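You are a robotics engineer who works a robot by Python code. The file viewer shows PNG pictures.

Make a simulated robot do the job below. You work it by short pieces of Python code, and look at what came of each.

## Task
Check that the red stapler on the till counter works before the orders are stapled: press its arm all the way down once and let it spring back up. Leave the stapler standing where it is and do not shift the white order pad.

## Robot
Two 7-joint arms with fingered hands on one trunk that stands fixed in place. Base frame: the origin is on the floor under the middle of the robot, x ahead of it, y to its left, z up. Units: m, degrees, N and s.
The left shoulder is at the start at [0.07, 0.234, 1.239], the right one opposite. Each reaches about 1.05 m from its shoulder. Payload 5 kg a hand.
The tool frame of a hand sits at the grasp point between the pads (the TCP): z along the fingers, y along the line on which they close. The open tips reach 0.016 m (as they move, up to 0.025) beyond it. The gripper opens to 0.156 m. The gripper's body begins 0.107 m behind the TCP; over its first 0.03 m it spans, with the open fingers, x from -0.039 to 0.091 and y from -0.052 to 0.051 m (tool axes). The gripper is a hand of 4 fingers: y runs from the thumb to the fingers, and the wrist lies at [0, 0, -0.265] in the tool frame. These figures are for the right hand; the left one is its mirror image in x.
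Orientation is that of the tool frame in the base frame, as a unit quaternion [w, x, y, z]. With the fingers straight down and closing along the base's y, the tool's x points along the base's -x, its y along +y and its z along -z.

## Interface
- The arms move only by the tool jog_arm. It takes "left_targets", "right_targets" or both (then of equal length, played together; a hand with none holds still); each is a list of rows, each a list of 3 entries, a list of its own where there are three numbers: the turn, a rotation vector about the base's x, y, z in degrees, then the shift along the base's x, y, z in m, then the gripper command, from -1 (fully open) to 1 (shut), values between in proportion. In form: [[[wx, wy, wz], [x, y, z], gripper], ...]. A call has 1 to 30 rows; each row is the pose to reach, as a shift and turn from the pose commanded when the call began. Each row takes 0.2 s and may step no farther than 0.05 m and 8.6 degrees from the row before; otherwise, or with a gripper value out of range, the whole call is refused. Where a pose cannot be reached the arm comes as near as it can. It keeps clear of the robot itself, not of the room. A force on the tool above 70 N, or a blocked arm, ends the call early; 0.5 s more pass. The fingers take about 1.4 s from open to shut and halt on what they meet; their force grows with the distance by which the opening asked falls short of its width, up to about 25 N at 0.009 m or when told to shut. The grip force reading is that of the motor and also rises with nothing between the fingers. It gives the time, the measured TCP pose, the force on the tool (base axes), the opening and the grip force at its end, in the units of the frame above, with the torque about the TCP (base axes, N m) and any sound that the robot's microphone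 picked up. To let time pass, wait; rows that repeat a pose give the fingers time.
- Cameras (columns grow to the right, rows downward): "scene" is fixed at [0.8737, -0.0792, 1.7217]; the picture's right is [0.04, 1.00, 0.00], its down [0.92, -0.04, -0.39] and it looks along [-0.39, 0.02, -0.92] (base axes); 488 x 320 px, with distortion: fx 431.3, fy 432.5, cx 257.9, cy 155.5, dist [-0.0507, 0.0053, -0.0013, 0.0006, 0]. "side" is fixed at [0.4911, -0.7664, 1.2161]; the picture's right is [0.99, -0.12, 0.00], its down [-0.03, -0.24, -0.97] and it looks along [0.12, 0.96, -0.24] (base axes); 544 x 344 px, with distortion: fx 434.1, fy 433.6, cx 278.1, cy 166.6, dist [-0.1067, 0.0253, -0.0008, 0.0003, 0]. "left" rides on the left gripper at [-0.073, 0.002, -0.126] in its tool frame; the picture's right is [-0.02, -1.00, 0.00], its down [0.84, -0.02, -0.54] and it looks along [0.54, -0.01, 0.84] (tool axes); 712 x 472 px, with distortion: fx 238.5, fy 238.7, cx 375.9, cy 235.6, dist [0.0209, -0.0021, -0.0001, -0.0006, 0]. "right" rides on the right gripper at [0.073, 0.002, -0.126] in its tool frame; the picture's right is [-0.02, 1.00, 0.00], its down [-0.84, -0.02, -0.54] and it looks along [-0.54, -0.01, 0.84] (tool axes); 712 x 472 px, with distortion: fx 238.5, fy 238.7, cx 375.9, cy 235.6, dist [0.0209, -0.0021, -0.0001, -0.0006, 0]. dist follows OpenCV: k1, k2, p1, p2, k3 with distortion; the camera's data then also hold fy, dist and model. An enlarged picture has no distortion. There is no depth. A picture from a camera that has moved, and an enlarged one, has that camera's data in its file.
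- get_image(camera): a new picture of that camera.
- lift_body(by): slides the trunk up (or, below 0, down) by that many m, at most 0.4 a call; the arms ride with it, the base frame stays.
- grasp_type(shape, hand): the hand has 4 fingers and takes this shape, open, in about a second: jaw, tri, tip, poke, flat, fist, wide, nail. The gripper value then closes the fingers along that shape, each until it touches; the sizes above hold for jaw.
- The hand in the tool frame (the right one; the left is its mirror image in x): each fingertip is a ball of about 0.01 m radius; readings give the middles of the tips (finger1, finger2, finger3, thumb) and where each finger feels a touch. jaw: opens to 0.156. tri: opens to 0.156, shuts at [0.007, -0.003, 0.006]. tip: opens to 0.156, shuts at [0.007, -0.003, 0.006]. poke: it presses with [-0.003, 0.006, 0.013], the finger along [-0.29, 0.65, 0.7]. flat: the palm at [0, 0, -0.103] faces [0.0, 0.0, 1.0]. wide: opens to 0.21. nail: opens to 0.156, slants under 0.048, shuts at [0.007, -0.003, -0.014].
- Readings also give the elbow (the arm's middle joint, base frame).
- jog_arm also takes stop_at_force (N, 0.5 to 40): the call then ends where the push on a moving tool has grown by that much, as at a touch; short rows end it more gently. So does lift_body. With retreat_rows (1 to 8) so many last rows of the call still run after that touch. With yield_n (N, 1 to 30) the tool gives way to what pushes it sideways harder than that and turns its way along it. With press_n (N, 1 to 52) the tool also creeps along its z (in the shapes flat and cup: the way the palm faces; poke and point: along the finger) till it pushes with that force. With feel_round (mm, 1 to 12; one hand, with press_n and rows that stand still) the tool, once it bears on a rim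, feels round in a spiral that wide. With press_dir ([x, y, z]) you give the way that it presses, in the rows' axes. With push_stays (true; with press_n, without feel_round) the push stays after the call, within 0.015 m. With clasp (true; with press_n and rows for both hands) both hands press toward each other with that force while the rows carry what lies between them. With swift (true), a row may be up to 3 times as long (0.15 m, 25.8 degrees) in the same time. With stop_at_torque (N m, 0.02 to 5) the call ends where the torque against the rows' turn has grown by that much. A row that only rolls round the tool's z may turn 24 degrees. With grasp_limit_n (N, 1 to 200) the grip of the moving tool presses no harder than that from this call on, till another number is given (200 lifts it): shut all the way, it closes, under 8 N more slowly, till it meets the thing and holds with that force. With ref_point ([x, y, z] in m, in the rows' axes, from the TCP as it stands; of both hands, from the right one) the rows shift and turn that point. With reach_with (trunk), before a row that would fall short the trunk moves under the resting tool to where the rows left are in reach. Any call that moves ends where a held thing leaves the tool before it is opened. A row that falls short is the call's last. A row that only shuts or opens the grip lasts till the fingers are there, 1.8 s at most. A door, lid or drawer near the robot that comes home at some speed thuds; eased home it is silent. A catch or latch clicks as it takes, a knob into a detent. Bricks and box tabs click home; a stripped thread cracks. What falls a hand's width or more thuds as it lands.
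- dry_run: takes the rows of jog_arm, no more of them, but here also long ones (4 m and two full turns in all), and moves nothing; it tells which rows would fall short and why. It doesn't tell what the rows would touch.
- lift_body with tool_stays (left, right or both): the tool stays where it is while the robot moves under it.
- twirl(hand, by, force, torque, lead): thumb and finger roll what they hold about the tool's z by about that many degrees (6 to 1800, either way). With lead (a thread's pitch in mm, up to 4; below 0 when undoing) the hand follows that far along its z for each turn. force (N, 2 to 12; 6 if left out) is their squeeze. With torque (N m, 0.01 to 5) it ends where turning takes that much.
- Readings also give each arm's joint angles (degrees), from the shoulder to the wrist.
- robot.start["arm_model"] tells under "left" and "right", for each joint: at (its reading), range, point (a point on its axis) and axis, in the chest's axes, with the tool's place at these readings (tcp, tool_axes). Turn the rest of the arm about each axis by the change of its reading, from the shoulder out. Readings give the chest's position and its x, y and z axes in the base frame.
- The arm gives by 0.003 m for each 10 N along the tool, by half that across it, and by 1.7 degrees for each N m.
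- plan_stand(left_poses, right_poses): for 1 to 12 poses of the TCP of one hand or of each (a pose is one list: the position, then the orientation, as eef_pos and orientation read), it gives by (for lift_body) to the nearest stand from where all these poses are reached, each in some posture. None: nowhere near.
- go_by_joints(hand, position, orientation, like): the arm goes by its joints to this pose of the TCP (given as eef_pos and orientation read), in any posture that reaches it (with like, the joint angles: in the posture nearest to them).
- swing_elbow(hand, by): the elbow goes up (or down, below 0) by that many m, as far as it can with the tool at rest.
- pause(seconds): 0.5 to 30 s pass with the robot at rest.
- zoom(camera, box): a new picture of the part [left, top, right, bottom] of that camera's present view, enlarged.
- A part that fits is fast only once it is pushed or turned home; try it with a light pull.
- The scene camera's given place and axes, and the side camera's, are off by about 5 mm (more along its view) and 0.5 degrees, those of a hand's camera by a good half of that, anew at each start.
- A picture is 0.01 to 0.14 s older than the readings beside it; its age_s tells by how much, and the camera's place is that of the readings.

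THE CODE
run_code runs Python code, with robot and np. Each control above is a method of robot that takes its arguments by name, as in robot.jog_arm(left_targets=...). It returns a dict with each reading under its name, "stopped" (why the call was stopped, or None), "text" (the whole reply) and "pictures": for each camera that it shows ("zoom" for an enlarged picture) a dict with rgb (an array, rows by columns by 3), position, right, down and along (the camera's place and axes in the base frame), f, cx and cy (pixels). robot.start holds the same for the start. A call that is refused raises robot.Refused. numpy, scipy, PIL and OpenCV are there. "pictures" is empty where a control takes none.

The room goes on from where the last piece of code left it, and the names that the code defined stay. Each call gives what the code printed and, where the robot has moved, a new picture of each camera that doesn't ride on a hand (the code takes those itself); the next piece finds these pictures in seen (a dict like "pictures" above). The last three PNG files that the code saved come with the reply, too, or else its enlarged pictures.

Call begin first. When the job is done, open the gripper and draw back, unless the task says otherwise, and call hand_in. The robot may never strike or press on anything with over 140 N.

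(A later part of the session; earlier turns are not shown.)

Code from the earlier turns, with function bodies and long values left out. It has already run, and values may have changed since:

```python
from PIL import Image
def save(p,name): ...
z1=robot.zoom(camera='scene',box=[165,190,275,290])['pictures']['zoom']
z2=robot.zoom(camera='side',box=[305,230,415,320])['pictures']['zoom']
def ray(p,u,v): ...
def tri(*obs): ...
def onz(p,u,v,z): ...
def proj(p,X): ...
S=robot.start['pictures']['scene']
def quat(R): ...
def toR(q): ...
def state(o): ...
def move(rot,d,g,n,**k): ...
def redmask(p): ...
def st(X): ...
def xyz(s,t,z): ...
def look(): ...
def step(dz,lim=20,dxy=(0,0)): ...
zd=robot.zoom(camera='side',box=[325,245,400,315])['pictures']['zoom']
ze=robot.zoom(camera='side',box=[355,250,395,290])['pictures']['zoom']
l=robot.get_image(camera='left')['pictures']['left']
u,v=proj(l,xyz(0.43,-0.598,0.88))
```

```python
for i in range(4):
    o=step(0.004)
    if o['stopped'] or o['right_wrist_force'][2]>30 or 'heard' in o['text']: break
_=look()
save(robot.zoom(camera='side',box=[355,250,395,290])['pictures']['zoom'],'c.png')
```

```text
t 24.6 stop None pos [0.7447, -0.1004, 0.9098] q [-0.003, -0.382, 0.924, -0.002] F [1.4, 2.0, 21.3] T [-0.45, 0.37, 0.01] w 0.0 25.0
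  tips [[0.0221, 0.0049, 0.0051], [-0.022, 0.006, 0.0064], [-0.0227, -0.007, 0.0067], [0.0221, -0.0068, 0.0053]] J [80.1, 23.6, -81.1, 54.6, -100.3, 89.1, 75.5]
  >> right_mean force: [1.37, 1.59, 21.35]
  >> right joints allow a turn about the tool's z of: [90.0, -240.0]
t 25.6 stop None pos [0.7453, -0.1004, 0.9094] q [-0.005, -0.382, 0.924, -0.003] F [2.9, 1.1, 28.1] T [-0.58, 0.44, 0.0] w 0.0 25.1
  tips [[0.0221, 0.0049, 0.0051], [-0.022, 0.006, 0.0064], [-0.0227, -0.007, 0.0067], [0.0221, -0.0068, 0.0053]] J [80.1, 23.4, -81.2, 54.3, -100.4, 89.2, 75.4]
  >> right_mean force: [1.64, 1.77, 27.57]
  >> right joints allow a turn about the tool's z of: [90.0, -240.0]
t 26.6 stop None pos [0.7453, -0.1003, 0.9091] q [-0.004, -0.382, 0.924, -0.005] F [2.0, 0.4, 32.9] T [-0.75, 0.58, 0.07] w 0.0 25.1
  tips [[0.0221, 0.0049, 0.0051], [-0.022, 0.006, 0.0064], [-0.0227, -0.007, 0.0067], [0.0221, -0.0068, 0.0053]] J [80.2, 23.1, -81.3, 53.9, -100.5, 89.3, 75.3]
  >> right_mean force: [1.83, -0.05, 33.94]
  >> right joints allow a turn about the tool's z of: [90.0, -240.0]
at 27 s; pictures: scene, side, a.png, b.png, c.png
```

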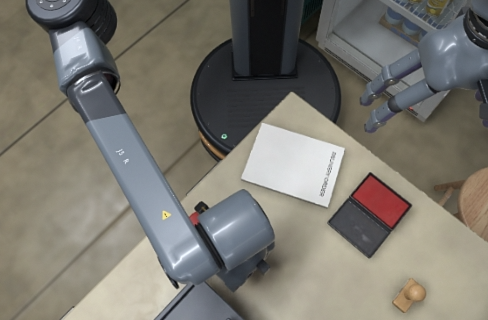

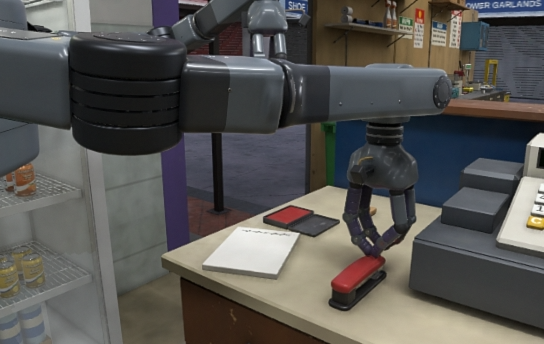

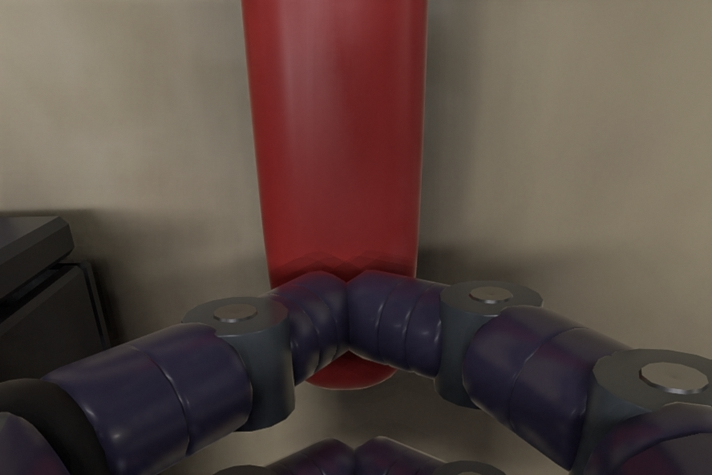

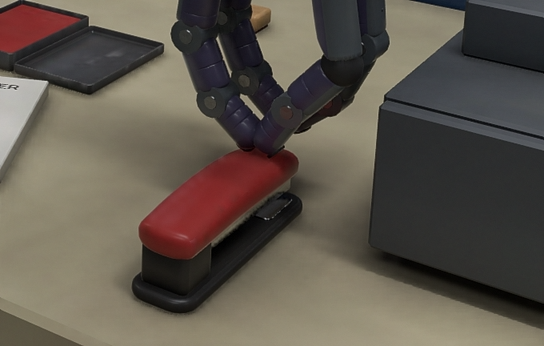

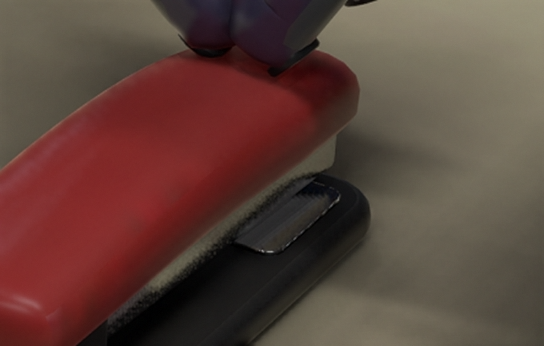

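```python
for i in range(2):
    o=step(0.004)
    if o['stopped'] or o['right_wrist_force'][2]>44 or 'heard' in o['text']: break
_=look()
zf=robot.zoom(camera='side',box=[355,250,395,290])['pictures']['zoom'];save(zf,'c.png')
def ont(p,u,v,t):
    o_,d=ray(p,u,v);n=np.array([-1,1,0])/2**.5
    return st(o_+d*(t-o_@n)/(d@n))
for t in (-0.607,-0.610,-0.613): print(t,'mag',ont(zf,333,166,t),ont(zf,110,335,t),'anvil',ont(zf,340,197,t),ont(zf,275,253,t))
```

```text
t 27.6 stop None pos [0.7448, -0.1005, 0.9099] q [-0.006, -0.383, 0.924, -0.007] F [3.1, -0.8, 40.9] T [-0.96, 0.67, 0.03] w 0.0 25.4
  tips [[0.0221, 0.0049, 0.0051], [-0.022, 0.006, 0.0064], [-0.0227, -0.007, 0.0067], [0.0221, -0.0068, 0.0053]] J [80.2, 22.8, -81.4, 53.5, -100.7, 89.4, 75.2]
  >> right_mean force: [2.32, -0.72, 40.87]
  >> right joints allow a turn about the tool's z of: [90.0, -240.0]
t 28.6 stop None pos [0.7449, -0.1005, 0.9096] q [-0.007, -0.383, 0.924, -0.009] F [2.7, 0.4, 45.2] T [-0.98, 0.75, 0.07] w 0.0 25.0
  tips [[0.0221, 0.0049, 0.0051], [-0.022, 0.006, 0.0064], [-0.0227, -0.007, 0.0067], [0.0221, -0.0068, 0.0053]] J [80.2, 22.6, -81.4, 53.3, -100.8, 89.4, 75.1]
  >> right_mean force: [2.98, -0.06, 45.37]
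  >> right_touch: [-, -, -, [0.0246, -0.0044, 0.0095]]
  >> right joints allow a turn about the tool's z of: [100.0, -240.0]
-0.607 mag [ 0.4649 -0.607   0.8569] [ 0.3665 -0.607   0.8621] anvil [ 0.4696 -0.607   0.8478] [ 0.4385 -0.607   0.8482]
-0.61 mag [ 0.4579 -0.61    0.8607] [ 0.3605 -0.61    0.8659] anvil [ 0.4626 -0.61    0.8517] [ 0.4318 -0.61    0.8521]
-0.613 mag [ 0.4509 -0.613   0.8646] [ 0.3545 -0.613   0.8697] anvil [ 0.4555 -0.613   0.8557] [ 0.4251 -0.613   0.856 ]
at 29 s; pictures: scene, side, a.png, b.png, c.png
```

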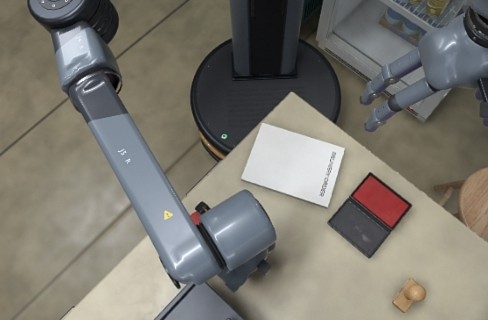

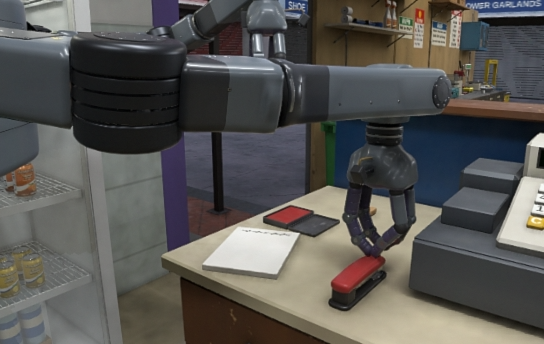

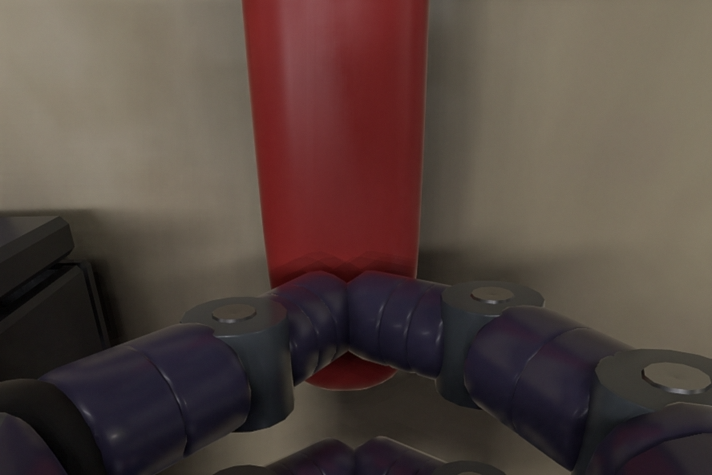

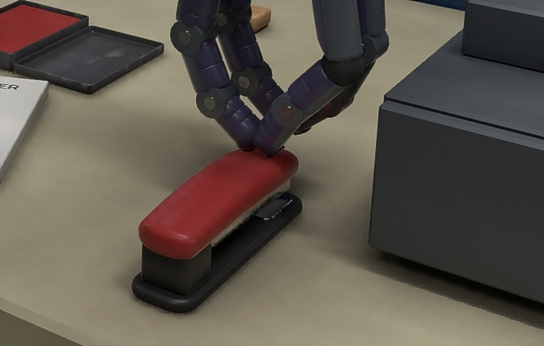

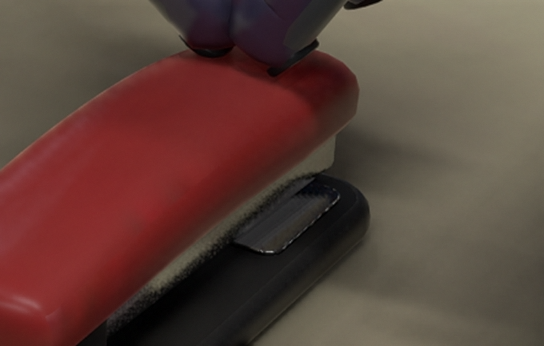

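```python
o=move([0,0,0],[0,0,0.064],1,20)
o=move([0,0,0],[0,0,0.06],1,4)
zs1=robot.zoom(camera='side',box=[305,230,415,320])['pictures']['zoom'];save(zs1,'a.png')
```

```text
t 32.9 stop None pos [0.7437, -0.102, 0.945] q [0.0, -0.382, 0.924, 0.0] F [0.0, 0.7, -0.4] T [0.02, -0.01, 0.0] w 0.0 24.3
  tips [[0.0221, 0.0049, 0.0051], [-0.022, 0.006, 0.0064], [-0.0227, -0.007, 0.0067], [0.0221, -0.0068, 0.0053]] J [82.3, 24.9, -80.1, 56.8, -99.4, 91.6, 76.3]
  >> right joints allow a turn about the tool's z of: [90.0, -240.0]
t 34.1 stop None pos [0.7449, -0.1016, 1.0064] q [0.0, -0.382, 0.924, 0.0] F [0.2, 0.7, -0.4] T [-0.02, 0.03, 0.0] w 0.0 24.9
  tips [[0.0221, 0.0049, 0.0051], [-0.022, 0.006, 0.0064], [-0.0227, -0.007, 0.0067], [0.0221, -0.0068, 0.0053]] J [86.6, 24.5, -78.7, 56.4, -98.0, 96.4, 76.3]
  >> right joints allow a turn about the tool's z of: [90.0, -240.0]
at 34 s; pictures: scene, side, a.png
```

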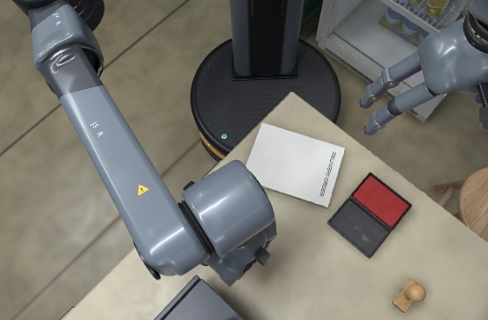

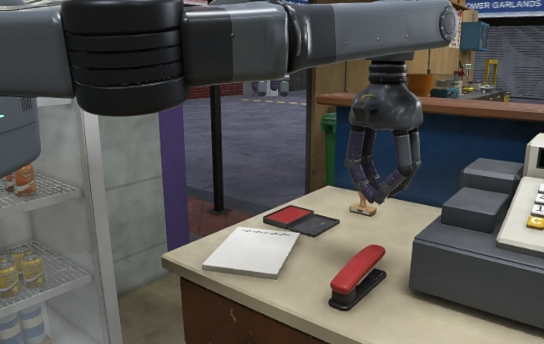

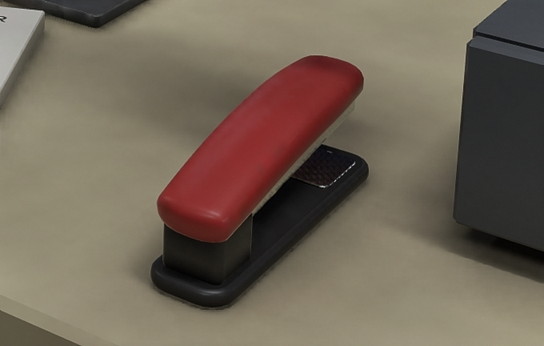

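```python
o=move([0,0,0],[-0.055,-0.055,0.095],1,6);cur=np.array(o['right_eef_pos'])
o=move([0,0,-45],np.array([0.6306,-0.3158,1.145])-cur,1,10)
o=robot.jog_arm(right_targets=[[[0,0,0],[0,0,0],-1]]*2);state(o)
n1=robot.zoom(camera='scene',box=[165,190,275,290])['pictures']['zoom']
n2=robot.zoom(camera='side',box=[305,230,415,320])['pictures']['zoom']
for a,b in ((z1,n1),(z2,n2)):
    for p in (a,b):
        ys,xs=np.where(redmask(p));print(xs.mean().round(1),ys.mean().round(1),xs.min(),xs.max(),ys.min(),ys.max())
Sn=robot.get_image(camera='scene')['pictures']['scene']
Image.fromarray(np.hstack([z1['rgb'],n1['rgb']]).astype(np.uint8)).save('a.png')
Image.fromarray(np.hstack([S['rgb'],Sn['rgb']]).astype(np.uint8)).save('b.png')
```

```text
t 35.8 stop None pos [0.6873, -0.1581, 1.1006] q [0.001, -0.382, 0.924, 0.001] F [1.0, -0.7, 0.2] T [0.01, -0.02, 0.01] w 0.0 24.8
  tips [[0.0221, 0.0049, 0.0051], [-0.022, 0.006, 0.0064], [-0.0227, -0.007, 0.0067], [0.0221, -0.0068, 0.0053]] J [91.3, 36.8, -75.1, 71.6, -94.0, 105.0, 79.6]
  >> right joints allow a turn about the tool's z of: [90.0, -250.0]
t 38.2 stop None pos [0.6313, -0.3148, 1.1446] q [0.0, 0.003, 1.0, 0.0] F [-0.1, -0.6, -0.2] T [0.02, 0.0, -0.02] w 0.0 24.5
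  tips [[0.0221, 0.0049, 0.0051], [-0.022, 0.006, 0.0064], [-0.0227, -0.007, 0.0067], [0.0221, -0.0068, 0.0053]] J [94.2, 57.3, -73.5, 81.7, -90.7, 110.2, 114.9]
  >> right joints allow a turn about the tool's z of: [50.0, -280.0]
t 39.9 stop None pos [0.6308, -0.3144, 1.1419] q [-0.001, 0.002, 1.0, 0.0] F [-0.1, -0.1, 0.0] T [0.02, 0.01, 0.02] w 0.1556 0.0
  tips [[0.022, 0.0869, 0.0056], [-0.0218, 0.0887, 0.0063], [-0.0222, -0.0879, 0.0063], [0.0211, -0.0875, 0.0055]] J [94.2, 57.2, -73.5, 81.7, -90.7, 110.2, 114.8]
  >> right_mean force: [-0.02, 0.1, -0.13]
  >> right joints allow a turn about the tool's z of: [50.0, -280.0]
231.5 155.6 136 324 66 244
231.2 155.0 135 324 66 243
257.2 145.3 158 363 55 240
256.7 145.1 158 362 55 240
at 40 s; pictures: scene, side, a.png, b.png
```

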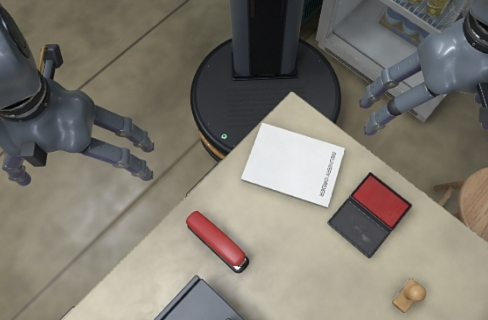

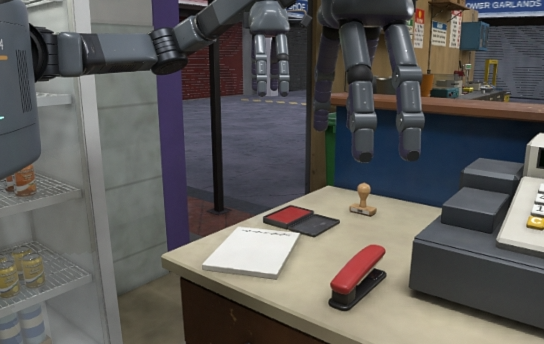

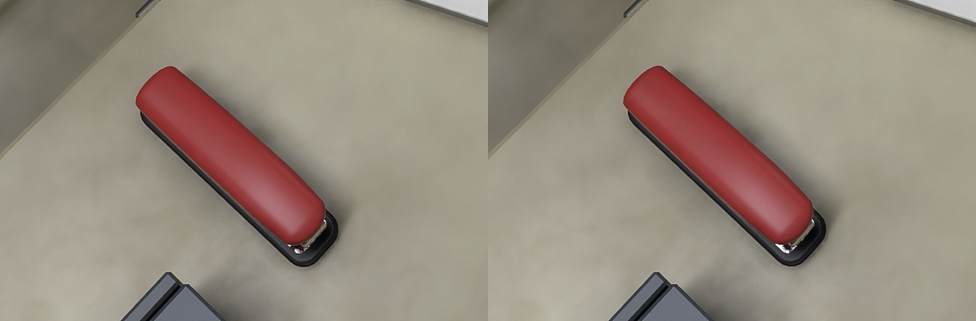

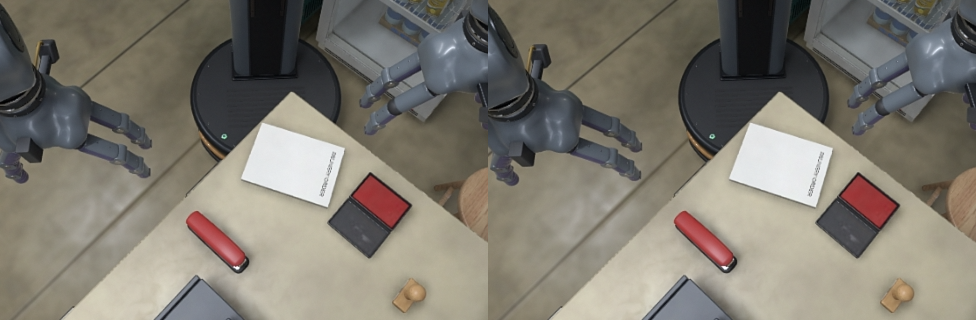

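Request:
hand_in()

```text
Handed in.
```

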